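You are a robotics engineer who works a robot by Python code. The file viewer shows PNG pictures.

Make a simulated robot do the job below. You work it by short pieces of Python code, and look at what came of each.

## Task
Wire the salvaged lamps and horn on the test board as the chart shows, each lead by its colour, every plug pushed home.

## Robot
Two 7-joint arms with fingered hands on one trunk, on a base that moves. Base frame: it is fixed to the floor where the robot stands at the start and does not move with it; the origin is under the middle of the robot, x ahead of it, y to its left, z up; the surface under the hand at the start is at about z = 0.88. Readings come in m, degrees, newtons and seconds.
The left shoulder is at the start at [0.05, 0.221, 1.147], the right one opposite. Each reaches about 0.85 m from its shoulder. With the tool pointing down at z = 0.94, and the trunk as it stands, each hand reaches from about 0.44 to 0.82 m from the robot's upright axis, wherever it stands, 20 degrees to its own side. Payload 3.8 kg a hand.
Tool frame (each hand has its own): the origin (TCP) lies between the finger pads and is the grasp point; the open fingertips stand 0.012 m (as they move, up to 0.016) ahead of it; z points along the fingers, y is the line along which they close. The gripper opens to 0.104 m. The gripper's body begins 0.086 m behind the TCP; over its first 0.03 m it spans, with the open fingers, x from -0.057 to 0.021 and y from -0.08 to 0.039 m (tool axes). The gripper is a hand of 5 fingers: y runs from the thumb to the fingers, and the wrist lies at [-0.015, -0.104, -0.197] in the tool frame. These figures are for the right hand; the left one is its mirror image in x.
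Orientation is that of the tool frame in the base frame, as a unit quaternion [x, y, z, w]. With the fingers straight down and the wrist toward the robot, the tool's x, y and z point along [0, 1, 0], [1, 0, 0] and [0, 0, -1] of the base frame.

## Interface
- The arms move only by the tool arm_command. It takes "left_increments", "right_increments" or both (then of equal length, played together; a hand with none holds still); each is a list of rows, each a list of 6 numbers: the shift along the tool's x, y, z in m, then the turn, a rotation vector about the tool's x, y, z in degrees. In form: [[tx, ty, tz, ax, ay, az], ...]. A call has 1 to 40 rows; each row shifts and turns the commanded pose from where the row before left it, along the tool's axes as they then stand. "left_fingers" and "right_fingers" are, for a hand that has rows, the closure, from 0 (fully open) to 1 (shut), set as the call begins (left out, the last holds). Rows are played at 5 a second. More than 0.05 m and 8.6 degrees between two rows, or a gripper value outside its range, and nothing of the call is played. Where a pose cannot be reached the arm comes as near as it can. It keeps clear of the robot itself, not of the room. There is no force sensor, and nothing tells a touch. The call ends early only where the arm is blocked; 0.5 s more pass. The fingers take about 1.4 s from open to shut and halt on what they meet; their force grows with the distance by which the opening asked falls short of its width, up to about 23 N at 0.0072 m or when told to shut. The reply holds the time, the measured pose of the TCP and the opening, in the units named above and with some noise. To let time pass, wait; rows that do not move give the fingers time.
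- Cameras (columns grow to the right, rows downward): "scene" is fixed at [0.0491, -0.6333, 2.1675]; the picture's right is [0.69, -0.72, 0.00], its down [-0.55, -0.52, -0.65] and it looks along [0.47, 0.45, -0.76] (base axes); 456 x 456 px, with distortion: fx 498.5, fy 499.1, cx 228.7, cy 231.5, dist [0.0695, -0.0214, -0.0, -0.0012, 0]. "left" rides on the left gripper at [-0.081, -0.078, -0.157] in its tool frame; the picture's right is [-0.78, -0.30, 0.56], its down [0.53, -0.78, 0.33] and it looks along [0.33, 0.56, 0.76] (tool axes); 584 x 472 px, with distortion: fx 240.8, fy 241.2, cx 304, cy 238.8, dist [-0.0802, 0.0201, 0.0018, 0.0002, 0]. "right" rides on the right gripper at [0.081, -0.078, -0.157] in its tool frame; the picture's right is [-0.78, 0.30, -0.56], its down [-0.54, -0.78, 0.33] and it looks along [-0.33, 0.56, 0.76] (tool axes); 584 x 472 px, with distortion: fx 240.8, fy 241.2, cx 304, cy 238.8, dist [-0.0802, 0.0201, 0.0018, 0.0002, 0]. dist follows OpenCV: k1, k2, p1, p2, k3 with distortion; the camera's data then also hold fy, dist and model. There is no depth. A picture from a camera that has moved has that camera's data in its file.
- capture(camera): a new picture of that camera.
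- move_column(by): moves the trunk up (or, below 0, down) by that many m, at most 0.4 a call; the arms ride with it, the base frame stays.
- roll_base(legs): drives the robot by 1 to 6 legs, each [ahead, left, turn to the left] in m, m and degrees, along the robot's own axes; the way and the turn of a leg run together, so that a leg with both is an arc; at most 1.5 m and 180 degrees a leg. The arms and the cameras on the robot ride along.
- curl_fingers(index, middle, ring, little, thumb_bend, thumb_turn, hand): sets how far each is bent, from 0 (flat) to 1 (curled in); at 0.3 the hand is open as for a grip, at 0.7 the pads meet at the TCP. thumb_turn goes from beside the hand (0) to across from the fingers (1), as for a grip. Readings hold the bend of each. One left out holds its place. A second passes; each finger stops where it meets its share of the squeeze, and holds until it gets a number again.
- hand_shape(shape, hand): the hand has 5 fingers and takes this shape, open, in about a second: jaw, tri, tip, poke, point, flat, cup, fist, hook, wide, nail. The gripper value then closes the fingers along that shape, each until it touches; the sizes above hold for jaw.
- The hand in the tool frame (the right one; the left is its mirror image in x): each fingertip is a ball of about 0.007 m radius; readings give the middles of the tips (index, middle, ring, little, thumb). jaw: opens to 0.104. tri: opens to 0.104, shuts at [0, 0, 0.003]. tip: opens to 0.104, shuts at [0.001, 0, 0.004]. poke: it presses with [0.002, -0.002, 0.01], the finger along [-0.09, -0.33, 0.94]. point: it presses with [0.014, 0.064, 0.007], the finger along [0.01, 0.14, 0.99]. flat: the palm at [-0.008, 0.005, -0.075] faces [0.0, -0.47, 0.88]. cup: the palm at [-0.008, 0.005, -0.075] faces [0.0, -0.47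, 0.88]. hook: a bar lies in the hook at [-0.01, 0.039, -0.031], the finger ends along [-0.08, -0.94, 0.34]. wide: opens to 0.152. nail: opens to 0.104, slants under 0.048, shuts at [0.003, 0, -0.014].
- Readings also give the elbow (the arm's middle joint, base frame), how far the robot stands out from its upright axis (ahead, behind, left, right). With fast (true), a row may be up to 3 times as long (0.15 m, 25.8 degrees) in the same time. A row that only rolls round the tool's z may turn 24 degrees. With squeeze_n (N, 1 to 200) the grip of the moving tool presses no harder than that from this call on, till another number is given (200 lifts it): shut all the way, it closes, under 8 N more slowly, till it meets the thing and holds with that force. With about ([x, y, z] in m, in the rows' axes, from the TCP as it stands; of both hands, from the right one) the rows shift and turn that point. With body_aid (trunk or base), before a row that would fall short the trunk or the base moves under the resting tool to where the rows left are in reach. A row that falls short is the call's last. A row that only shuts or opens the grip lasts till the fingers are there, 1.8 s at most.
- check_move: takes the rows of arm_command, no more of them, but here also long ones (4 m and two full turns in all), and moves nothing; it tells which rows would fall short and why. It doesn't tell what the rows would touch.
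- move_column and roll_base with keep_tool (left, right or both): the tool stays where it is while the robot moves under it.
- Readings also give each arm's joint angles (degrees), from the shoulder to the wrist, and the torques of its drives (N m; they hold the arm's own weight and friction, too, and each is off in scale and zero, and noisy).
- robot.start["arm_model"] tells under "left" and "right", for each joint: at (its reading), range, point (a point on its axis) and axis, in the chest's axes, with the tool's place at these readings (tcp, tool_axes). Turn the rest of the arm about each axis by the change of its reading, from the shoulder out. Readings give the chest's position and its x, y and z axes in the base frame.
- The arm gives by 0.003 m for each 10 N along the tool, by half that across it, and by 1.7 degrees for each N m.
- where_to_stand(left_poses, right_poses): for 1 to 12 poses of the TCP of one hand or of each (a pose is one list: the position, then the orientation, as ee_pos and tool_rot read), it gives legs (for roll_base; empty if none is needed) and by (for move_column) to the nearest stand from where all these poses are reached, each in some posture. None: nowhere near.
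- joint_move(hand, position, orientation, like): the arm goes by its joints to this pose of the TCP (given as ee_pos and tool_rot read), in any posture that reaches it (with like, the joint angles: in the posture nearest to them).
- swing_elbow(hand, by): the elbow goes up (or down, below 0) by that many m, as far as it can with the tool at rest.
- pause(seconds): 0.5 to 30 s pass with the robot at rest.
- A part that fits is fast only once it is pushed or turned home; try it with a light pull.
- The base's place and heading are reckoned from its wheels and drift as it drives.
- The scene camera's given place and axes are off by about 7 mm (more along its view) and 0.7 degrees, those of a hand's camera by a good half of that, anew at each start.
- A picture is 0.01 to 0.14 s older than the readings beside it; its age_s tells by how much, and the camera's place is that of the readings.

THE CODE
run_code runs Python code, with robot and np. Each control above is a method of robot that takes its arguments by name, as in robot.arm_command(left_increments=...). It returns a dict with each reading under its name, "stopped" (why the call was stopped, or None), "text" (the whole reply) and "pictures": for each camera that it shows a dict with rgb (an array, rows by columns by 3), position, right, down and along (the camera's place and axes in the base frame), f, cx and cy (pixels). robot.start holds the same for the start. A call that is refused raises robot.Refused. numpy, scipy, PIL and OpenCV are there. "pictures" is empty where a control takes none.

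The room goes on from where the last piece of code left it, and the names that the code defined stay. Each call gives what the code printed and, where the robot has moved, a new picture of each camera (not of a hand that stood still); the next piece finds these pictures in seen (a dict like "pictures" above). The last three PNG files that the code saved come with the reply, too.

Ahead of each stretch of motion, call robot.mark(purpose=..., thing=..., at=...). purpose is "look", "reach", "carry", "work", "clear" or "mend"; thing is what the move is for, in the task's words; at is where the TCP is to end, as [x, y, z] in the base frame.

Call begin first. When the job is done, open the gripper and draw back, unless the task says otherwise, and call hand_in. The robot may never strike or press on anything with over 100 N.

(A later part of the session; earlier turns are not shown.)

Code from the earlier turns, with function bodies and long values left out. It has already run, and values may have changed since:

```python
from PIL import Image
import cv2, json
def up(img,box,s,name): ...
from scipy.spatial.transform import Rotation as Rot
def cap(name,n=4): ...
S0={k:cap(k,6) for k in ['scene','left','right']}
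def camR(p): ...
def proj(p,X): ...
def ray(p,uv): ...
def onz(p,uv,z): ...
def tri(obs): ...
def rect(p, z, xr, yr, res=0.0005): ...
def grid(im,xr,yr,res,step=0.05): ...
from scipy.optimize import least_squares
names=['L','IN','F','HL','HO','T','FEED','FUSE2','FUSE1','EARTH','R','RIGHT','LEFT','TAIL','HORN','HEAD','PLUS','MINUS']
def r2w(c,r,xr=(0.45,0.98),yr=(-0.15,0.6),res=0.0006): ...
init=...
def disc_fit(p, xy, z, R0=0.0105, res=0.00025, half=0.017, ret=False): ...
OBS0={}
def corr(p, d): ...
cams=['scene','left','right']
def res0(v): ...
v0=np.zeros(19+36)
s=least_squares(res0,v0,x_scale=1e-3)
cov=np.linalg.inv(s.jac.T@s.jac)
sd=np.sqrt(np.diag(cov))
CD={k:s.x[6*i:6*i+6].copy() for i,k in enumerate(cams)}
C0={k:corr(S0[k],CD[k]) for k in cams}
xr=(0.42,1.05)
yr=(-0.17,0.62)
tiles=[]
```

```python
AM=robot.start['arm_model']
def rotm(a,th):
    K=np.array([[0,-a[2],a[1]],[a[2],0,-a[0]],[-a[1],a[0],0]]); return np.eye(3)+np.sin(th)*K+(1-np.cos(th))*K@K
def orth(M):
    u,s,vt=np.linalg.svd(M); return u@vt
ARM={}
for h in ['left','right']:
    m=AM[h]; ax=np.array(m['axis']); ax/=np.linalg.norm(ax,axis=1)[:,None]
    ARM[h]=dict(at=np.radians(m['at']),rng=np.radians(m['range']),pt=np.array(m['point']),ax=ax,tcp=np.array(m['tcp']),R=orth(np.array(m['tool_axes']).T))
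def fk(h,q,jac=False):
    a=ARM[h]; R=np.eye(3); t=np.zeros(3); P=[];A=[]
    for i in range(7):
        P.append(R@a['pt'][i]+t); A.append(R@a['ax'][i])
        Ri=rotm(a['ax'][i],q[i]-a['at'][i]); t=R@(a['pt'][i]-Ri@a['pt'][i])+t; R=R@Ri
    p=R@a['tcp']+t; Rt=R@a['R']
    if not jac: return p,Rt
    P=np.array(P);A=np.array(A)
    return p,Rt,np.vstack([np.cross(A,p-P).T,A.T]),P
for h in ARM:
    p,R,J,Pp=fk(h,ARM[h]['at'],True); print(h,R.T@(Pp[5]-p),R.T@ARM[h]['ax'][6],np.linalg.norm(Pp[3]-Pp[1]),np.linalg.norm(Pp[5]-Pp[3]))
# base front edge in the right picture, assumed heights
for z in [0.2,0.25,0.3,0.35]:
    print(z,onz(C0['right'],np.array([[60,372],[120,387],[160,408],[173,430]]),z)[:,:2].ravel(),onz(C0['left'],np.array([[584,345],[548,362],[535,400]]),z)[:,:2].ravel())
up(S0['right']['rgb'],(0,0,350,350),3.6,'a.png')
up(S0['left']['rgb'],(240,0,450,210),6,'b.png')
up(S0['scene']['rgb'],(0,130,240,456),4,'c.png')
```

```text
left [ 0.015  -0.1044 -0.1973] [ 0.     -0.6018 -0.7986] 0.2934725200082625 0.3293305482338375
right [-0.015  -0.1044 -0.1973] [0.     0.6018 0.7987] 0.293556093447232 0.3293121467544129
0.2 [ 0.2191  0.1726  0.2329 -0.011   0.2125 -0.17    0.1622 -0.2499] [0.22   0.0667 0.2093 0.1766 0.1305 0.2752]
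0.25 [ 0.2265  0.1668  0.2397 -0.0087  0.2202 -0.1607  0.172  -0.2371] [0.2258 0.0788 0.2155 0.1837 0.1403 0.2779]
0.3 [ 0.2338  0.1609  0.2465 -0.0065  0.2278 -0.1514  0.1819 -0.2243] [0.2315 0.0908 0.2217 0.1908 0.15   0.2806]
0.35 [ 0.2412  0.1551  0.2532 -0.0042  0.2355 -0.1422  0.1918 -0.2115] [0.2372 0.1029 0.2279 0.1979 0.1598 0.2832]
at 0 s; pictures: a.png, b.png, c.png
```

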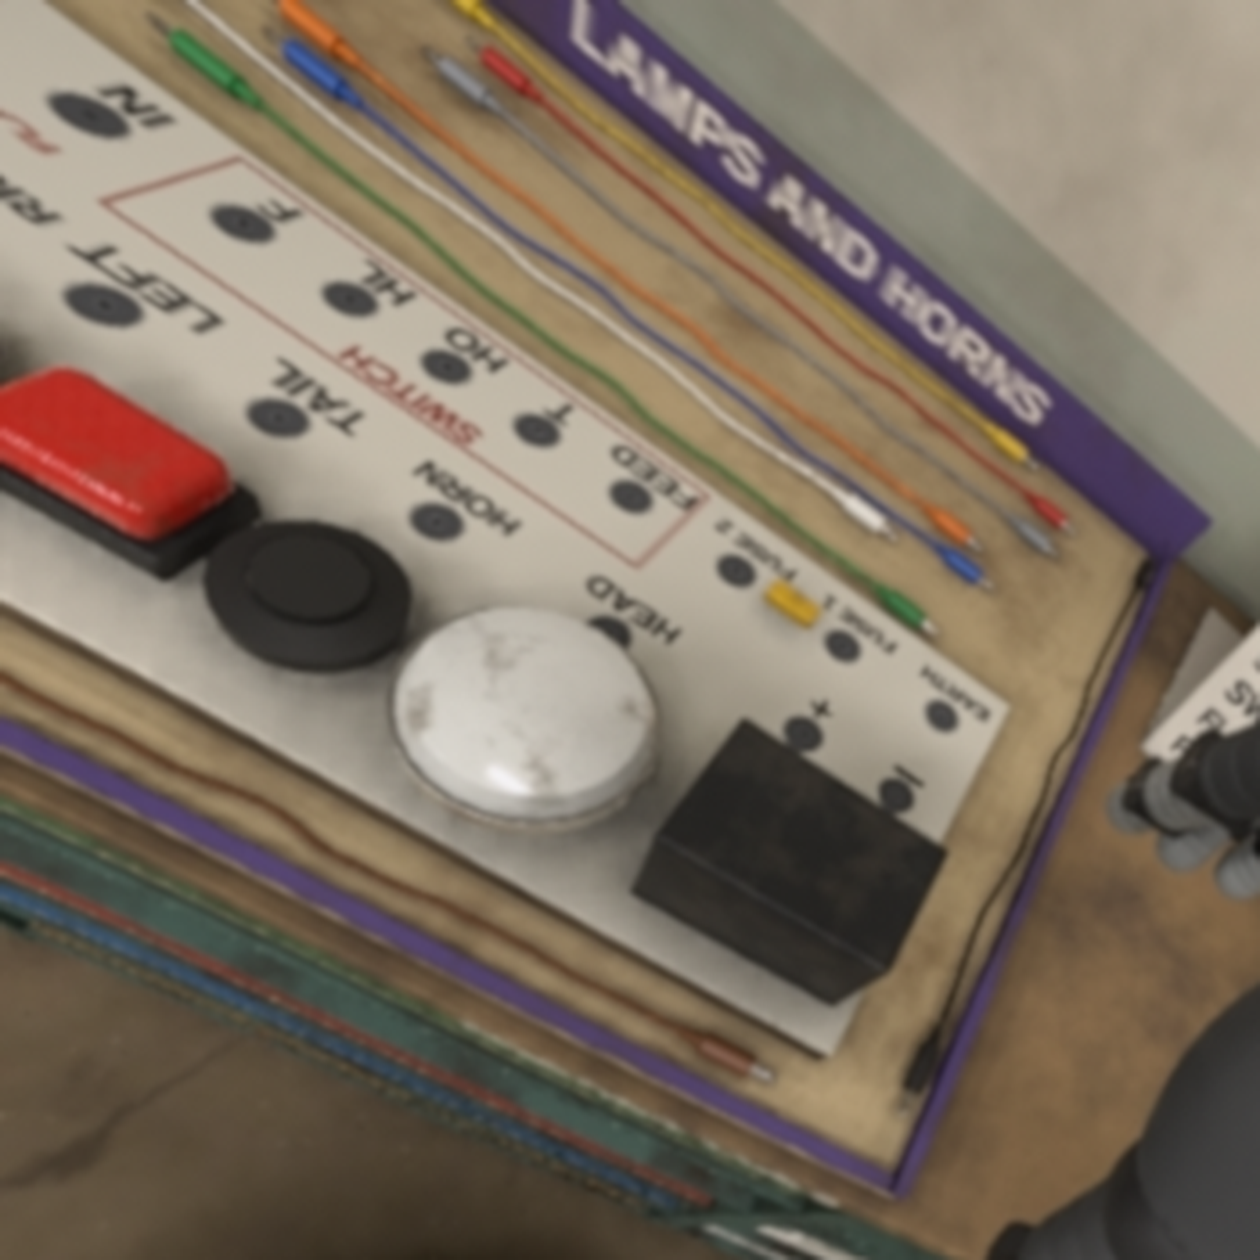

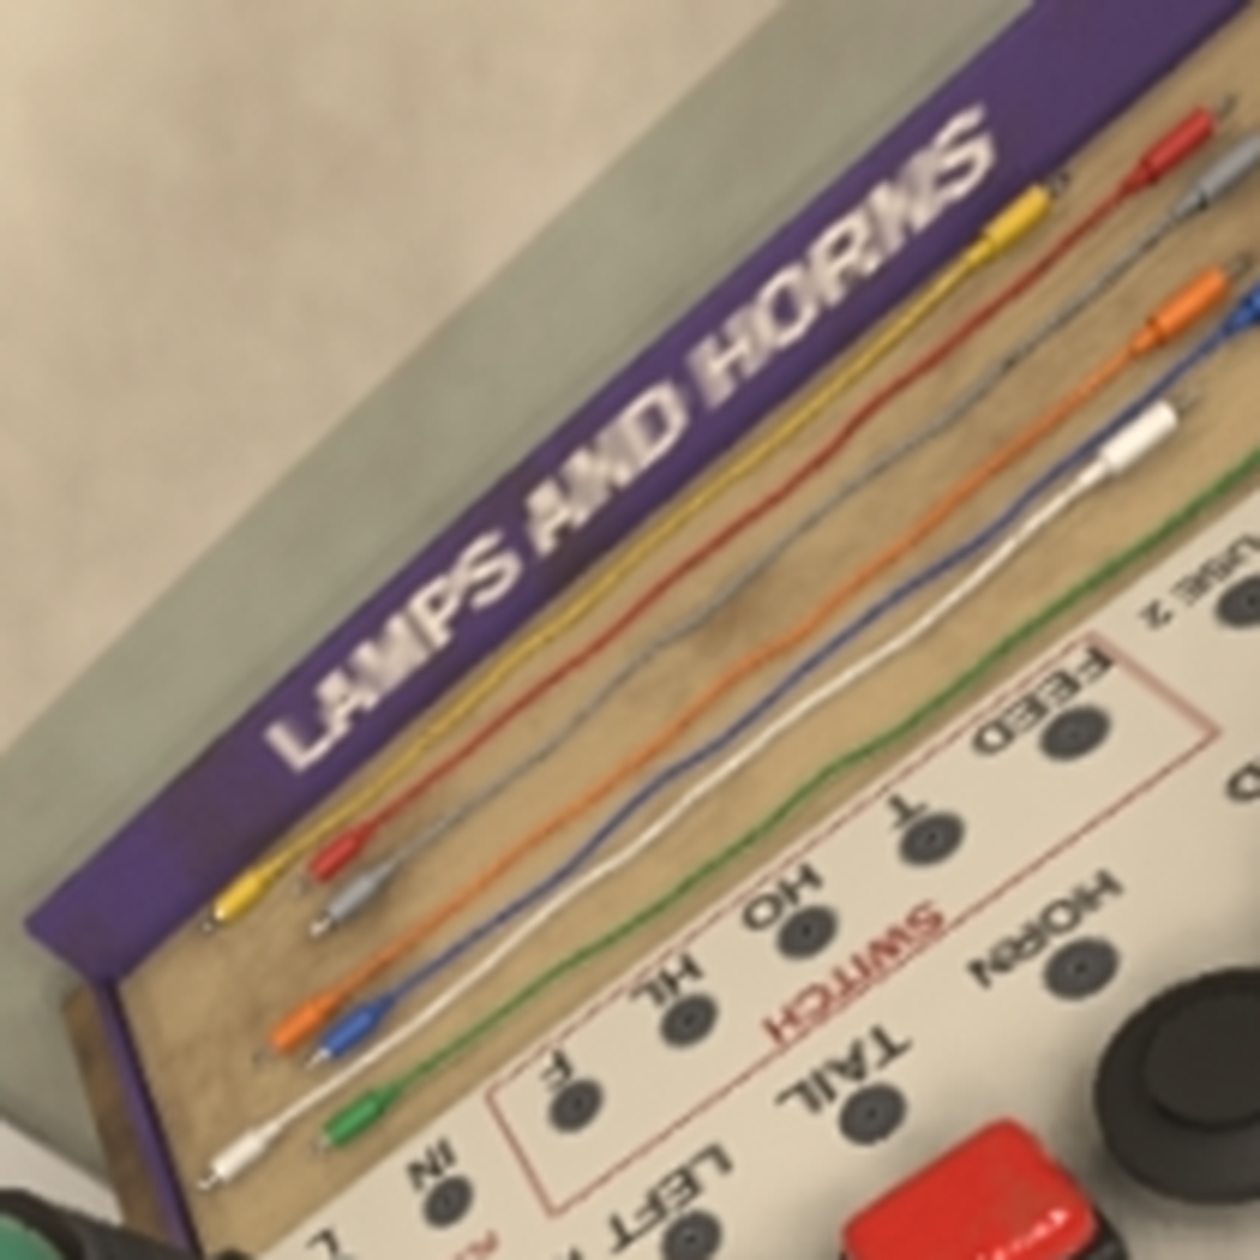

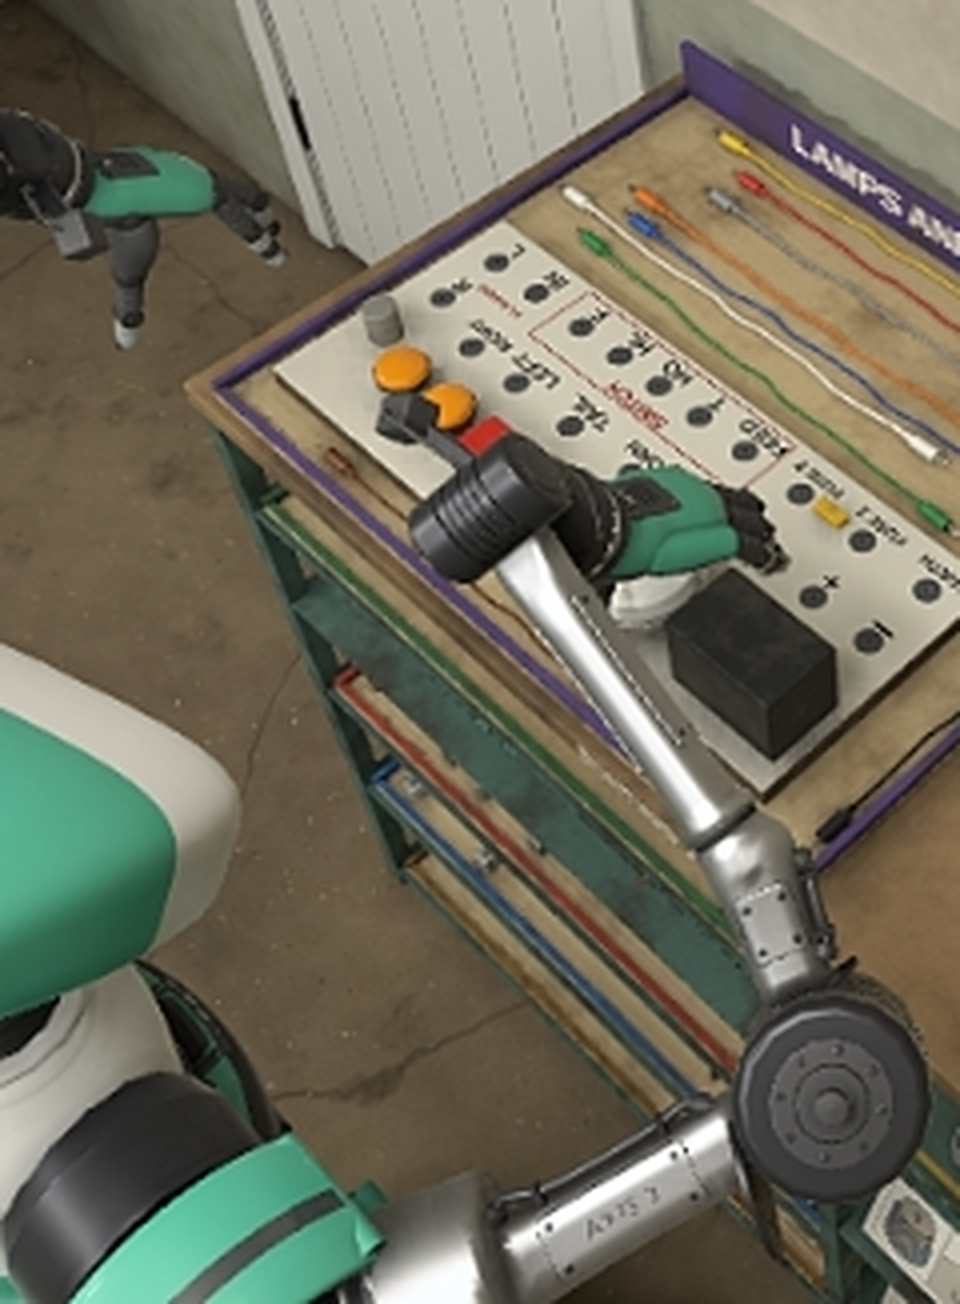

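```python
def sc(x,y): return ('scene',(40+x/4.5-.5,130+y/4.5-.5))
def sc2(x,y): return ('scene',(x/4-.5,130+y/4-.5))
def lf(x,y): return ('left',(240+x/3.5-.5,y/3.5-.5))
def lf2(x,y): return ('left',(240+x/6-.5,y/6-.5))
def rt(x,y): return ('right',(x/3.6-.5,y/3.6-.5))
def T_(*o): return tri([(C0[k],np.array(v)) for k,v in o])
print('wall top left',T_(sc(589,46),lf2(27,922)))
print('wall bottom left',T_(sc(598,106),lf2(118,985)))
print('rim top left back',T_(sc(592,90),lf2(100,978)))
print('battery top far left',T_(sc(648,641),rt(744,718),lf(1055,240)))
print('battery top far right',T_(sc(762,730),rt(946,853)))
print('battery top near left',T_(sc(570,703),rt(660,836)))
print('battery top near right',T_(sc(686,797),rt(888,968)))
print('battery bottom near right',T_(sc(690,856),rt(835,1005)))
print('board far right',T_(sc(937,660),rt(1010,706),lf(992,90)))
print('board near right',T_(sc(678,893),rt(830,1052)))
print('board near left',T_(sc(128,414),lf(254,1062)))
print('rim near left',T_(sc(62,432),lf(268,1150)))
print('can top',T_(sc(247,347),lf(227,875)))
print('ind R top',T_(sc(271,412),lf(344,856)))
print('fuse',T_(sc(755,573),lf(790,292),rt(795,598)))
print('horn top',T_(lf(715,617),rt(310,573)))
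print('head top',T_(lf(935,470),rt(523,700)))
print('tail top',T_(lf(567,710),rt(108,445)))
print('wall top right on x=1.0'); 
for k,uv in [rt(1211,522),rt(1165,560),rt(1145,552)]:
    d=ray(C0[k],uv); t=(1.005-C0[k]['position'][0])/d[0]; print(C0[k]['position']+t*d)
print('rim near right',onz(C0['right'],rt(903,1196)[1],0.90))
print('chart top left',T_(('scene',(280+325/6,195+70/6)),('right',(406,120))))
print('chart bottom left',T_(('scene',(280+54/6,195+553/6)),rt(1142,748)))
print('chart bottom right',onz(C0['scene'],(280+745/6,195+1140/6),0.885))
up(S0['right']['rgb'],(280,100,360,220),10,'a.png')
up(S0['right']['rgb'],(190,250,290,350),10,'b.png')
up(S0['scene']['rgb'],(190,220,330,350),8,'c.png')
```

```text
wall top left (array([1.0016, 0.5724, 0.9564]), [array([0.1, 0.3]), array([-0.4, -0.1])])
wall bottom left (array([0.9999, 0.5674, 0.8953]), [array([0.1, 0.2]), array([-0.3, -0.1])])
rim top left back (array([0.999 , 0.5714, 0.9084]), [array([0.2, 0.8]), array([-1. , -0.2])])
battery top far left (array([0.5947, 0.064 , 0.9869]), [array([-0.2, -0.4]), array([0.9, 0.7]), array([-0.6,  0.7])])
battery top far right (array([ 0.595 , -0.0412,  0.9874]), [array([-0.2,  0.3]), array([ 0.2, -0.5])])
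battery top near left (array([0.5288, 0.0645, 0.9842]), [array([ 0.2, -0.3]), array([-0.4,  0.5])])
battery top near right (array([ 0.5297, -0.0414,  0.9869]), [array([ 0.1, -0.2]), array([-0.2,  0.3])])
battery bottom near right (array([ 0.5274, -0.0419,  0.9202]), [array([-0.,  0.]), array([ 0., -0.])])
board far right (array([ 0.7532, -0.0511,  0.9158]), [array([ 0.1, -0.2]), array([-0.2,  0.2]), array([ 0.1, -0.2])])
board near right (array([ 0.5076, -0.0519,  0.9121]), [array([ 0.2, -0.2]), array([-0.3,  0.4])])
board near left (array([0.5043, 0.5397, 0.9152]), [array([-0. ,  0.1]), array([-0.1, -0.1])])
rim near left (array([0.4518, 0.5349, 0.941 ]), [array([-0.2,  0.1]), array([-0.1, -0.4])])
can top (array([0.5908, 0.4985, 0.9521]), [array([-0.,  0.]), array([-0., -0.])])
ind R top (array([0.5638, 0.4354, 0.9482]), [array([-0.1,  0.3]), array([-0.4, -0.4])])
fuse (array([0.7139, 0.087 , 0.9264]), [array([-0.1,  0. ]), array([-0.3, -0.1]), array([0.2, 0.3])])
horn top (array([0.5608, 0.2335, 0.95  ]), [array([-0.4, -0.4]), array([-0.3,  0.6])])
head top (array([0.5551, 0.1399, 0.9641]), [array([-1.3, -1.1]), array([-0.7,  1.4])])
tail top (array([0.5617, 0.3073, 0.9515]), [array([-0.3, -0.4]), array([-0.3,  0.5])])
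wall top right on x=1.0
[ 1.005  -0.1164  0.9551]
[ 1.005  -0.1135  0.8991]
[ 1.005  -0.0968  0.892 ]
rim near right [ 0.4657 -0.1208  0.9   ]
chart top left (array([ 0.9694, -0.1753,  1.1488]), [array([0. , 0.4]), array([ 0.1, -0.5])])
chart bottom left (array([ 0.8234, -0.1603,  0.8895]), [array([-0.1,  0.3]), array([ 0.1, -0.3])])
chart bottom right [ 0.7936 -0.5772  0.885 ]
at 0 s; pictures: a.png, b.png, c.png
```

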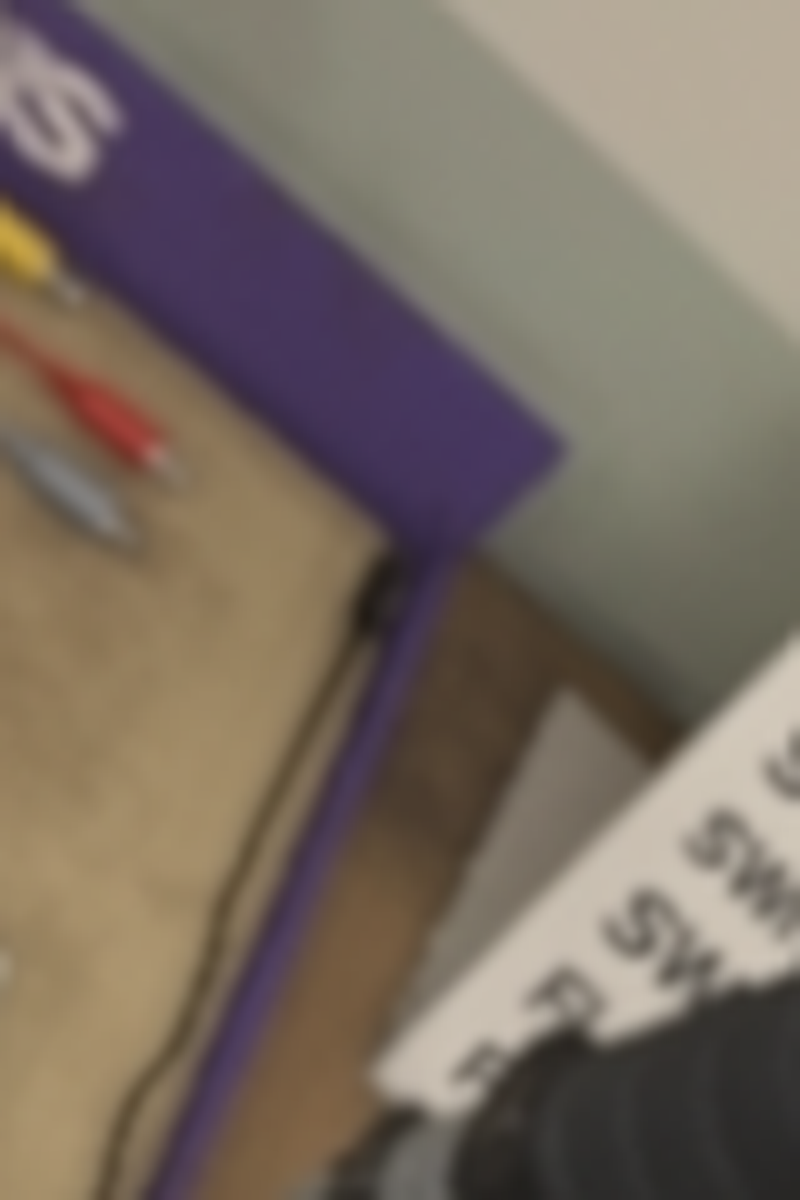

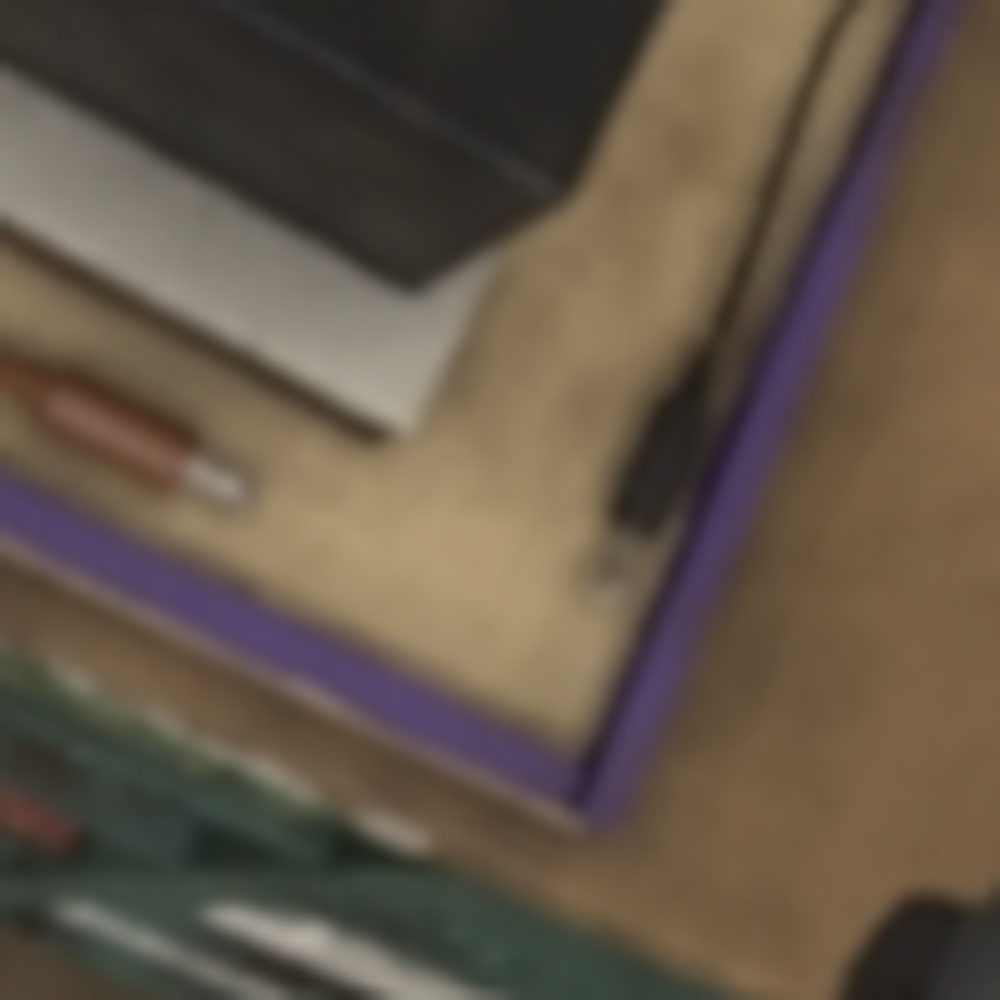

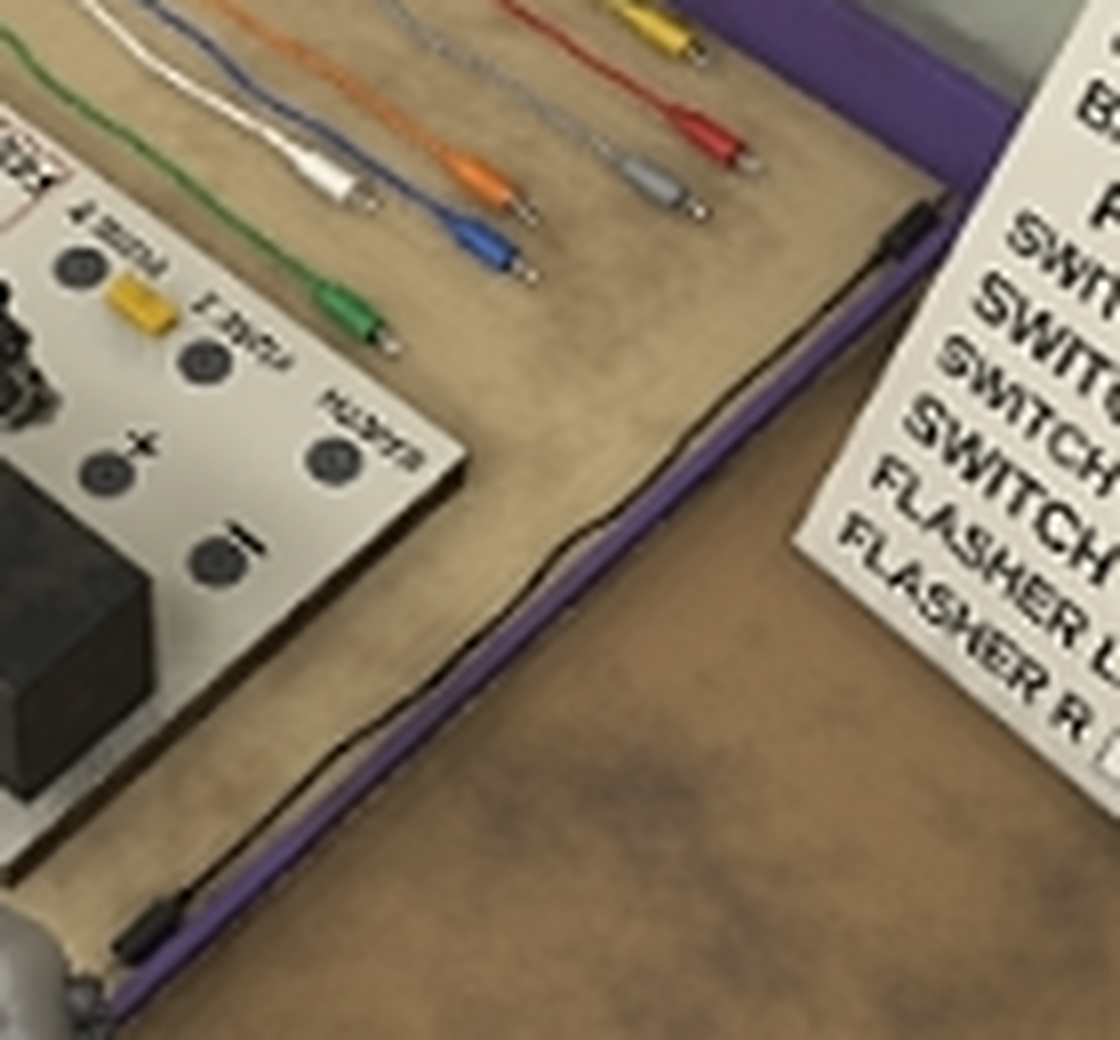

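```python
def unit(v): v=np.asarray(v,float); return v/np.linalg.norm(v)
SG={'right':1.,'left':-1.}   # sign of the index side along tool x
def dtool(h,a):  # pin direction in the tool frame; a>0: pin toward the little-finger side
    a=np.radians(a); return np.array([-SG[h]*np.sin(a),0,np.cos(a)])
def frame_from(h,a,dw,yw):
    dt=dtool(h,a); yt=np.array([0,1.,0]); dw=unit(dw); yw=unit(yw-np.dot(yw,dw)*dw)
    return np.stack([dw,yw,np.cross(dw,yw)],1)@np.stack([dt,yt,np.cross(dt,yt)],1).T
def Rpick(h,a,pin_az,roll=0):
    az=np.radians(pin_az); d=np.array([np.cos(az),np.sin(az),0])
    y=np.cross([0,0,1.],d)*SG[h]*np.sign(a)
    y=y*np.cos(np.radians(roll))+np.array([0,0,1.])*np.sin(np.radians(roll))
    return frame_from(h,a,d,y)
def Rins(h,a,y_az):
    az=np.radians(y_az); return frame_from(h,a,np.array([0,0,-1.]),np.array([np.cos(az),np.sin(az),0]))
def pose(p,R): return [float(x) for x in p]+[float(x) for x in Rot.from_matrix(R).as_quat()]
print(Rpick('right',40,-90),Rins('right',40,0),sep='\n')
for x in [0.79,0.87,0.92,0.95,0.98]:
  for roll in [0,20]:
    r=robot.where_to_stand(right_poses=[pose([x,0.03,0.90],Rpick('right',40,-90,roll)),pose([0.713,0.24,0.94],Rins('right',40,0))],
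                           left_poses=[pose([x,0.47,0.90],Rpick('left',40,90,roll)),pose([0.713,0.30,0.94],Rins('left',40,0))])
    print(x,roll,r['text'])
```

```text
[[-0.      1.      0.    ]
 [ 0.6428  0.     -0.766 ]
 [-0.766   0.     -0.6428]]
[[ 0.      1.      0.    ]
 [ 0.766   0.      0.6428]
 [ 0.6428  0.     -0.766 ]]
0.79 0 legs: [[0.15, 0.15, 0.0]]
by: -0.2
0.79 20 legs: [[0.15, 0.15, 0.0]]
by: -0.1
0.87 0 legs: [[0.15, 0.225, 0.0]]
by: -0.2
0.87 20 legs: [[0.15, 0.15, 0.0]]
by: -0.2
0.92 0 legs: [[0.15, 0.225, 0.0]]
by: -0.2
0.92 20 legs: [[0.15, 0.225, 0.0]]
by: -0.2
0.95 0 legs: None
by: None
0.95 20 legs: [[0.15, 0.225, 0.0]]
by: -0.2
0.98 0 legs: None
by: None
0.98 20 legs: [[0.15, 0.225, 0.0]]
by: -0.2
at 0 s; pictures: scene
```

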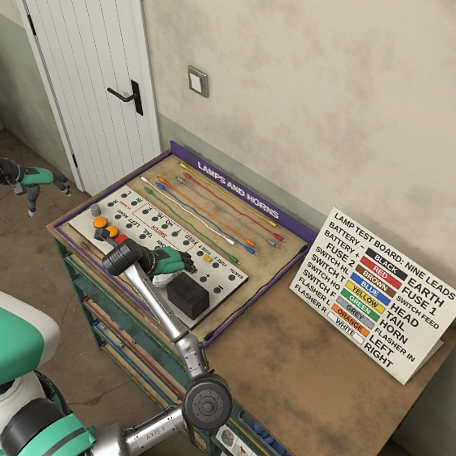

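```python
def rectx(p,x,yr,zr,res=0.001):
    ys=np.arange(yr[1],yr[0],-res); zs=np.arange(zr[1],zr[0],-res)
    Z,Y=np.meshgrid(zs,ys,indexing='ij'); G=np.stack([np.full_like(Z,x),Y,Z],-1)
    uv=proj(p,G).astype(np.float32); return cv2.remap(p['rgb'],uv[...,0],uv[...,1],cv2.INTER_CUBIC)
xr=(0.0,0.7); yr=(-0.5,0.8)
Image.fromarray(np.vstack([grid(rect(C0[k],0.0,xr,yr,0.0015),xr,yr,0.0015,0.1) for k in ['left','right']])).save('a.png')
xr=(0.3,0.6); yr=(-0.5,0.7)
Image.fromarray(np.vstack([grid(rect(C0[k],0.885,xr,yr,0.001),xr,yr,0.001,0.05) for k in cams])).save('b.png')
print(onz(C0['scene'],sc2(403,882)[1],0.0))
```

```text
[0.4647 0.5936 0.    ]
at 0 s; pictures: a.png, b.png
```

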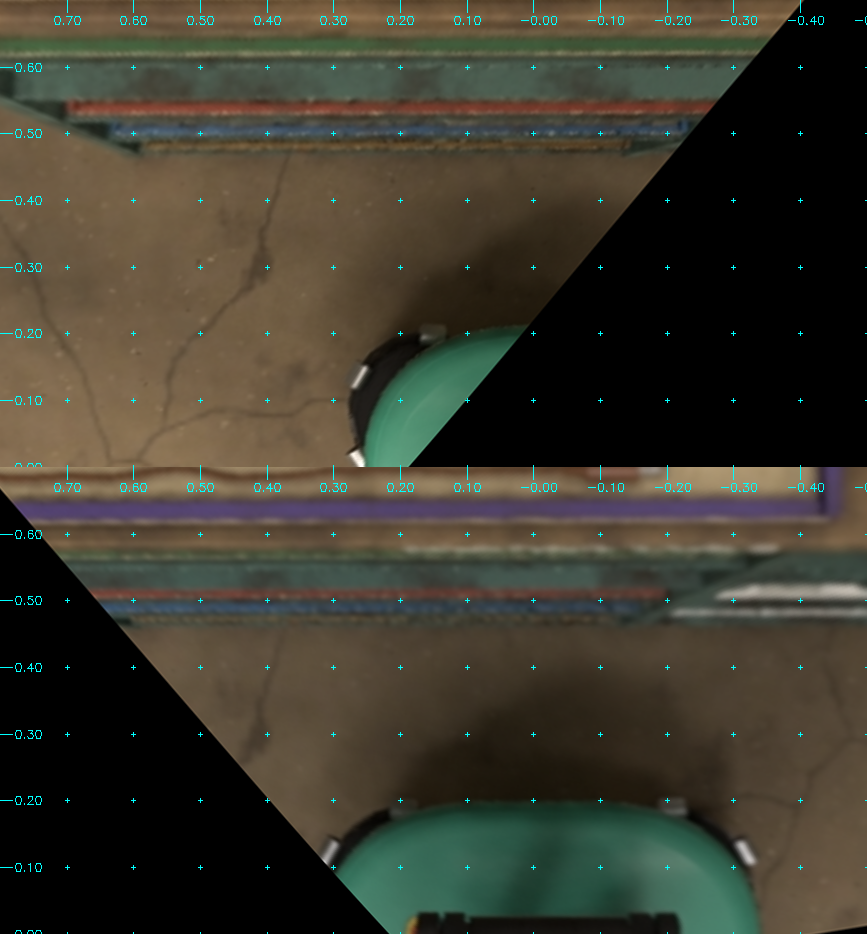

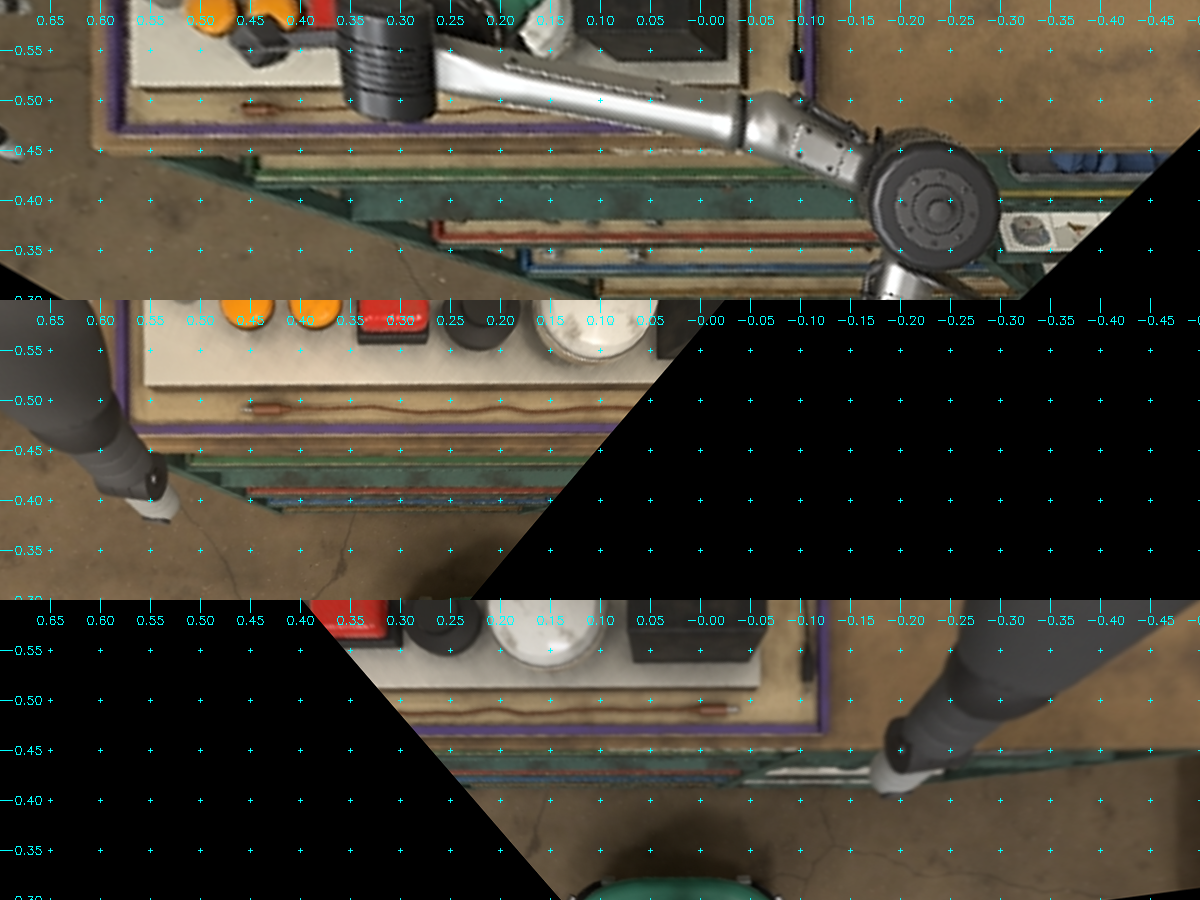

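```python
def ik(h,p,R,q0,iters=60):
    q=q0.copy(); rg=ARM[h]['rng']
    for i in range(iters):
        pp,RR,J,P=fk(h,q,True)
        e=np.r_[p-pp,Rot.from_matrix(R@RR.T).as_rotvec()*0.3]
        if np.linalg.norm(e)<2e-4: return q,0.
        Jw=J.copy(); Jw[3:]*=0.3
        free=np.ones(7)
        for _ in range(2):
            Jf=Jw*free
            dq=Jf.T@np.linalg.solve(Jf@Jf.T+1e-4*np.eye(6),e)
            bad=((q<=rg[:,0]+1e-6)&(dq<0))|((q>=rg[:,1]-1e-6)&(dq>0))
            if not bad.any(): break
            free[bad]=0
        m=np.abs(dq).max()
        if m>0.4: dq*=0.4/m
        q=np.clip(q+dq,rg[:,0],rg[:,1])
    return q,np.linalg.norm(e)
def chest_of(r): return np.array(r['chest position']),orth(np.array(r['chest axes']).T)
rng=np.random.default_rng(0)
def allik(h,p,R,ch,n=14):
    cp,cR=ch; pc=cR.T@(np.array(p)-cp); Rc=cR.T@R; rg=ARM[h]['rng']; out=[]
    for i in range(n):
        q0=rg[:,0]+(rg[:,1]-rg[:,0])*rng.uniform(.15,.85,7)
        q,e=ik(h,pc,Rc,q0)
        if e==0:
            mg=np.degrees(np.minimum(q-rg[:,0],rg[:,1]-q).min()); el=cR@fk(h,q,True)[3][3]+cp
            out.append((mg,q,el))
    out.sort(key=lambda t:-t[0]); return out
cp,cR=chest_of(robot.start)
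for dz,dx in [(0,0),(-0.1,0.02),(-0.2,0.04)]:
    ch=(cp+[0.16+dx,0.24,dz],cR); print('dz',dz)
    for nm,p,R in [('green',[0.785,0.035,0.9],Rpick('right',45,-90)),('orange',[0.87,0.04,0.9],Rpick('right',45,-90)),('grey',[0.92,-0.01,0.9],Rpick('right',45,-90)),('red',[0.95,-0.01,0.9],Rpick('right',45,-90,10)),('brown',[0.487,-0.01,0.9],Rpick('right',45,-90)),
        ('insT',[0.713,0.24,0.94],Rins('right',45,0)),('insRIGHT',[0.633,0.44,0.94],Rins('right',45,0)),('insE',[0.713,-0.02,0.94],Rins('right',45,0)),('insT30',[0.713,0.24,0.94],Rins('right',45,30)),('insT-45',[0.713,0.24,0.94],Rins('right',45,-45))]:
        o=allik('right',p,R,ch)
        print(nm,len(o),[(round(m),np.degrees(q).round().astype(int).tolist(),el.round(2).tolist()) for m,q,el in o[:2]])
```

```text
dz 0
green 6 [(19, [43, -4, -20, 84, -40, -88, -5], [0.4, 0.05, 0.92]), (5, [82, 28, -84, 84, -159, 96, -141], [0.47, -0.09, 1.07])]
orange 9 [(32, [80, 12, -73, 52, 13, -83, 27], [0.49, -0.01, 1.06]), (30, [71, 7, -52, 52, -6, -83, 18], [0.48, 0.01, 1.03])]
grey 10 [(20, [80, -2, -42, 22, -12, -64, 13], [0.5, 0.05, 1.08]), (20, [79, -3, -33, 22, -21, -64, 12], [0.49, 0.05, 1.08])]
red 0 []
brown 0 []
insT 10 [(35, [81, 48, -83, 109, -127, 36, -92], [0.42, -0.18, 1.09]), (35, [67, 45, -66, 109, -128, 43, -100], [0.41, -0.17, 1.04])]
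insRIGHT 11 [(39, [80, 16, -86, 105, 29, -56, 116], [0.49, -0.04, 1.06]), (35, [60, 12, -68, 105, 23, -64, 98], [0.45, -0.02, 0.98])]
insE 10 [(44, [30, 64, -19, 100, 95, -50, 24], [0.29, -0.24, 1.03]), (44, [81, 78, -84, 100, 120, -32, 16], [0.3, -0.26, 1.12])]
insT30 10 [(41, [49, 19, -26, 86, 73, -74, 16], [0.41, -0.06, 0.95]), (23, [43, 0, -6, 86, 53, -90, 7], [0.4, 0.02, 0.92])]
insT-45 10 [(26, [39, 15, -46, 116, -9, -89, 108], [0.38, -0.04, 0.91]), (23, [87, 33, -92, 116, 22, -84, 149], [0.47, -0.11, 1.1])]
dz -0.1
green 10 [(23, [116, 28, -112, 92, 52, -92, 49], [0.49, -0.1, 1.12]), (16, [49, -7, -17, 92, -42, -99, -16], [0.44, 0.06, 0.85])]
orange 5 [(30, [106, 18, -103, 65, 45, -85, 35], [0.52, -0.04, 1.08]), (22, [89, 18, -75, 65, 21, -93, 24], [0.52, -0.04, 1.01])]
grey 11 [(38, [100, 15, -94, 47, 39, -77, 23], [0.52, -0.03, 1.05]), (37, [105, 14, -107, 47, 50, -74, 27], [0.52, -0.02, 1.08])]
red 11 [(35, [88, 12, -69, 43, 9, -73, 23], [0.52, -0.01, 1.01]), (34, [87, 11, -66, 43, 7, -73, 22], [0.52, -0.01, 1.0])]
brown 0 []
insT 10 [(29, [68, 43, -52, 115, 58, -60, 79], [0.44, -0.16, 0.95]), (29, [65, 41, -49, 115, -123, 62, -103], [0.44, -0.16, 0.94])]
insRIGHT 6 [(22, [55, -1, -51, 110, 20, -84, 84], [0.46, 0.05, 0.86]), (15, [69, 9, -62, 110, -149, 77, -82], [0.49, 0.0, 0.92])]
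insE 13 [(38, [35, 68, -11, 106, 97, -60, 34], [0.31, -0.25, 0.96]), (38, [39, 73, -19, 106, 101, -55, 33], [0.3, -0.26, 0.98])]
insT30 11 [(45, [64, 31, -40, 94, 87, -70, 30], [0.46, -0.12, 0.92]), (42, [62, 29, -36, 94, 84, -73, 29], [0.46, -0.11, 0.91])]
insT-45 12 [(22, [95, 33, -84, 121, 35, -93, 144], [0.49, -0.12, 1.04]), (11, [63, 22, -54, 121, 11, -104, 118], [0.47, -0.07, 0.9])]
dz -0.2
green 12 [(14, [122, 31, -102, 95, 55, -101, 40], [0.5, -0.11, 1.05]), (13, [120, 32, -100, 95, -126, 102, -141], [0.5, -0.11, 1.04])]
orange 6 [(26, [124, 17, -115, 69, -117, 86, -146], [0.51, -0.04, 1.06]), (16, [104, 20, -81, 69, 35, -99, 22], [0.53, -0.05, 0.98])]
grey 7 [(24, [94, 14, -58, 53, 13, -91, 6], [0.54, -0.03, 0.94]), (24, [94, 14, -58, 53, 13, -91, 6], [0.54, -0.03, 0.94])]
red 5 [(32, [88, 10, -48, 51, -2, -83, 8], [0.54, -0.01, 0.92]), (26, [82, 3, -28, 51, -21, -82, 0], [0.54, 0.02, 0.89])]
brown 0 []
insT 11 [(29, [76, 38, -43, 115, -115, 75, -100], [0.48, -0.15, 0.88]), (20, [60, 15, -21, 115, -133, 95, -114], [0.49, -0.05, 0.79])]
insRIGHT 10 [(34, [116, 17, -85, 110, 63, -61, 121], [0.52, -0.04, 1.04]), (34, [118, 17, -86, 110, 63, -60, 122], [0.52, -0.04, 1.05])]
insE 14 [(38, [87, 82, -58, 106, 113, -58, 38], [0.32, -0.27, 0.95]), (36, [48, 61, -4, 106, 92, -79, 43], [0.37, -0.24, 0.85])]
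insT30 14 [(41, [79, 34, -43, 95, 94, -74, 39], [0.5, -0.13, 0.88]), (36, [75, 29, -36, 95, 89, -79, 39], [0.5, -0.11, 0.86])]
insT-45 14 [(24, [124, 33, -93, 120, -121, 88, -31], [0.48, -0.12, 1.06]), (19, [111, 33, -80, 120, 52, -96, 143], [0.5, -0.12, 1.01])]
at 0 s; pictures: none, as the robot has not moved
```

```python
LOG=[]
def keep(r,show=False):
    global last
    last={k:v for k,v in r.items()}
    LOG.append({k:v for k,v in r.items() if k!='pictures'})
    if show: print(r['text'])
    return r
robot.mark(purpose='reach',thing='green lead',at=[0.785,0.035,0.90])
keep(robot.hand_shape(shape='tip',hand='left'))
r=keep(robot.hand_shape(shape='tip',hand='right'),True)
S1={k:cap(k,6) for k in cams}
for h in ['left','right']: print(S1[h]['position'],S1[h]['along'],S1[h]['right'])
Image.fromarray(np.hstack([cv2.resize(S1['scene']['rgb'][150:230,0:90],None,fx=8,fy=8,interpolation=cv2.INTER_CUBIC),cv2.resize(S1['scene']['rgb'][220:300,110:210],None,fx=8,fy=8,interpolation=cv2.INTER_CUBIC)])).save('a.png')
```

```text
clock: 1.8
left_ee_pos: [0.428, 0.4162, 1.1521]
left_tool_rot: [0.707, 0.707, 0.0, -0.001]
left_opening: 0.1039
left_shape: tip
left_bend: [0.3, 0.93, 0.95, 0.96, 0.3, 0.97]
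left_fingertips: [[0.0001, 0.0574, 0.0021], [0.0094, -0.0043, -0.047], [0.0246, -0.007, -0.0564], [0.0367, -0.0084, -0.0622], [0.0002, -0.0608, 0.0019]]
left_joint angles: [40.3, 77.8, 11.5, 111.6, 80.9, -100.5, 19.0]
left_joint torques: [6.78, 9.46, 6.19, -0.15, -0.16, 0.6, 0.03]
left_elbow: [0.103, 0.5109, 1.1132]
right_ee_pos: [0.4607, -0.0408, 1.182]
right_tool_rot: [0.707, 0.707, 0.001, 0.0]
right_opening: 0.1033
right_shape: tip
right_bend: [0.31, 0.9, 0.92, 0.92, 0.3, 0.97]
right_fingertips: [[-0.0004, 0.0579, 0.0034], [-0.0093, -0.0027, -0.0437], [-0.025, -0.0081, -0.0506], [-0.036, -0.0095, -0.0567], [0.0001, -0.0589, 0.0025]]
right_joint angles: [109.6, 28.4, -61.7, 106.8, -108.1, 110.3, -110.4]
right_joint torques: [12.26, -0.67, 7.36, -1.56, -0.55, -0.38, 0.04]
right_elbow: [0.3151, -0.3359, 1.2141]
trunk travel left (down, up): [-0.225, 0.231]
robot x, y, heading: [-0.0013, -0.0011, -0.2]
stands out: [0.528, 0.316, 0.576, 0.408]
chest position: [0.0118, -0.0008, 1.1523]
chest axes: [[0.99, 0.0, -0.141], [0.0, 1.0, -0.0001], [0.141, 0.0001, 0.99]]
[0.351  0.3347 1.3072] [ 0.5562  0.3352 -0.7604] [-0.2946 -0.7762 -0.5575]
[0.3834 0.0405 1.3396] [ 0.5552 -0.3369 -0.7605] [ 0.2953 -0.7749  0.5588]
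at 2 s; pictures: scene, a.png
```

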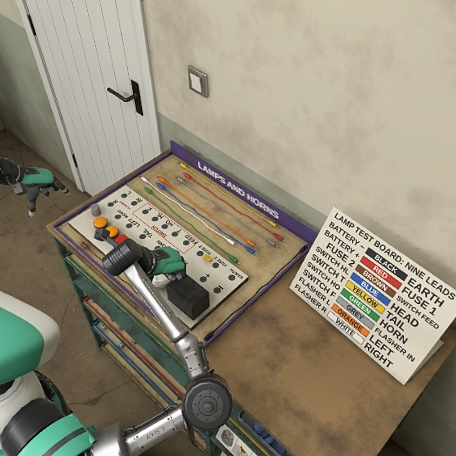

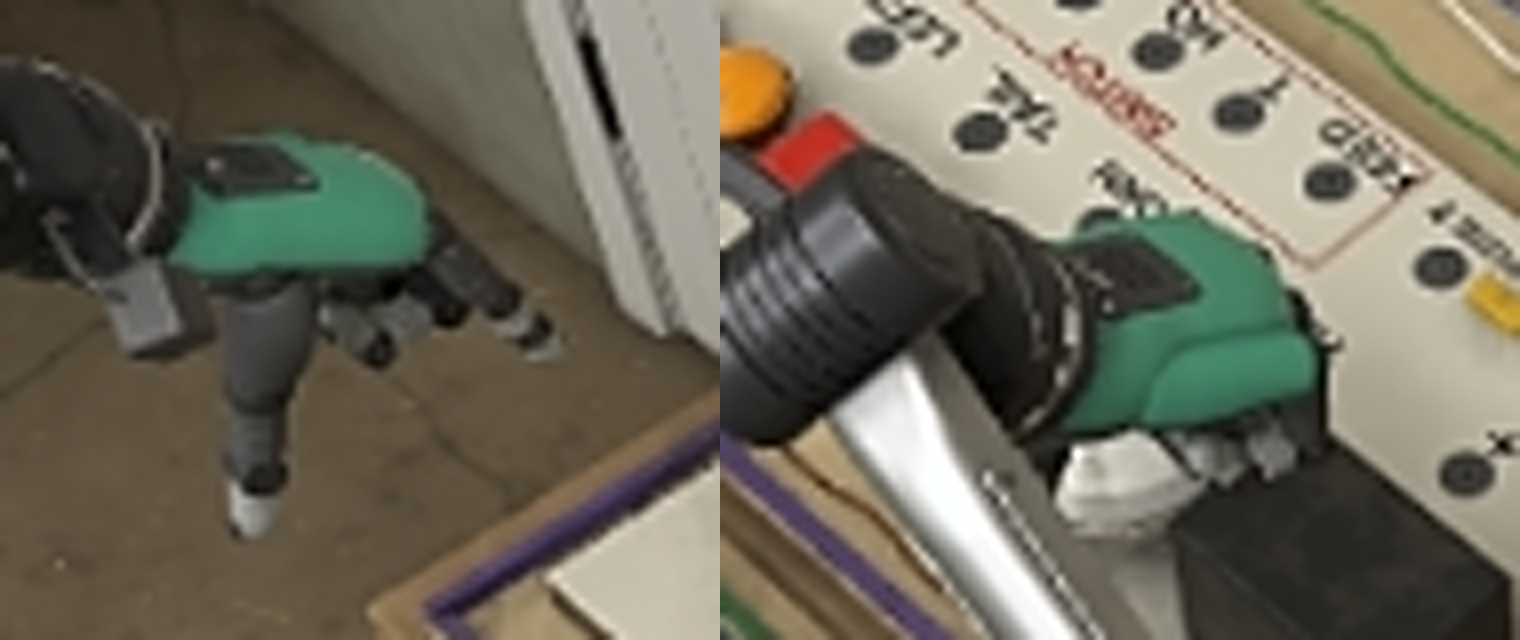

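```python
def tool(r,h): return np.array(r[h+'_ee_pos']),Rot.from_quat(r[h+'_tool_rot']).as_matrix()
def overlay(p,pts,box,s,cols=None,labels=None):
    x0,y0,x1,y1=box
    im=cv2.resize(p['rgb'][y0:y1,x0:x1],None,fx=s,fy=s,interpolation=cv2.INTER_CUBIC)
    for i,X in enumerate(pts):
        uv=(proj(p,X)-[x0,y0]+.5)*s-.5
        c=(0,255,255) if cols is None else cols[i]
        cv2.drawMarker(im,tuple(int(round(v)) for v in uv),c,0,9,1)
        if labels: cv2.putText(im,labels[i],(int(uv[0])+4,int(uv[1])-4),0,0.4,c,1)
    return im
ims=[]
for h,box in [('left',(150,170,380,400)),('right',(230,170,460,400))]:
    p,R=tool(last,h)
    pts=[p+R@np.array(t) for t in last[h+'_fingertips']]+[p]
    ims.append(overlay(corr(S1[h],CD[h]),pts,box,3.5,labels=list('imrltO')))
Image.fromarray(np.hstack(ims)).save('a.png')
p,R=tool(last,'left')
# side view of the left hand: scene camera onto the plane x_tool=0
def planeview(cam,p,R,x,yr,zr,res=0.0003):
    ys=np.arange(yr[0],yr[1],res); zs=np.arange(zr[0],zr[1],res); Z,Y=np.meshgrid(zs,ys,indexing='ij')
    G=np.stack([np.full_like(Z,x),Y,Z],-1)@R.T+p; uv=proj(cam,G).astype(np.float32)
    im=cv2.remap(cam['rgb'],uv[...,0],uv[...,1],cv2.INTER_CUBIC)
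    for y in np.arange(-0.16,0.1,0.02):
        for z in np.arange(-0.24,0.04,0.02):
            cv2.drawMarker(im,(int((y-yr[0])/res),int((z-zr[0])/res)),(255,0,0) if abs(y)<1e-6 or abs(z)<1e-6 else (0,255,255),0,5,1)
    return im
Image.fromarray(planeview(corr(S1['scene'],CD['scene']),p,R,0.0,(-0.17,0.1),(-0.25,0.04))).save('b.png')
```

```text
at 2 s; pictures: a.png, b.png
```

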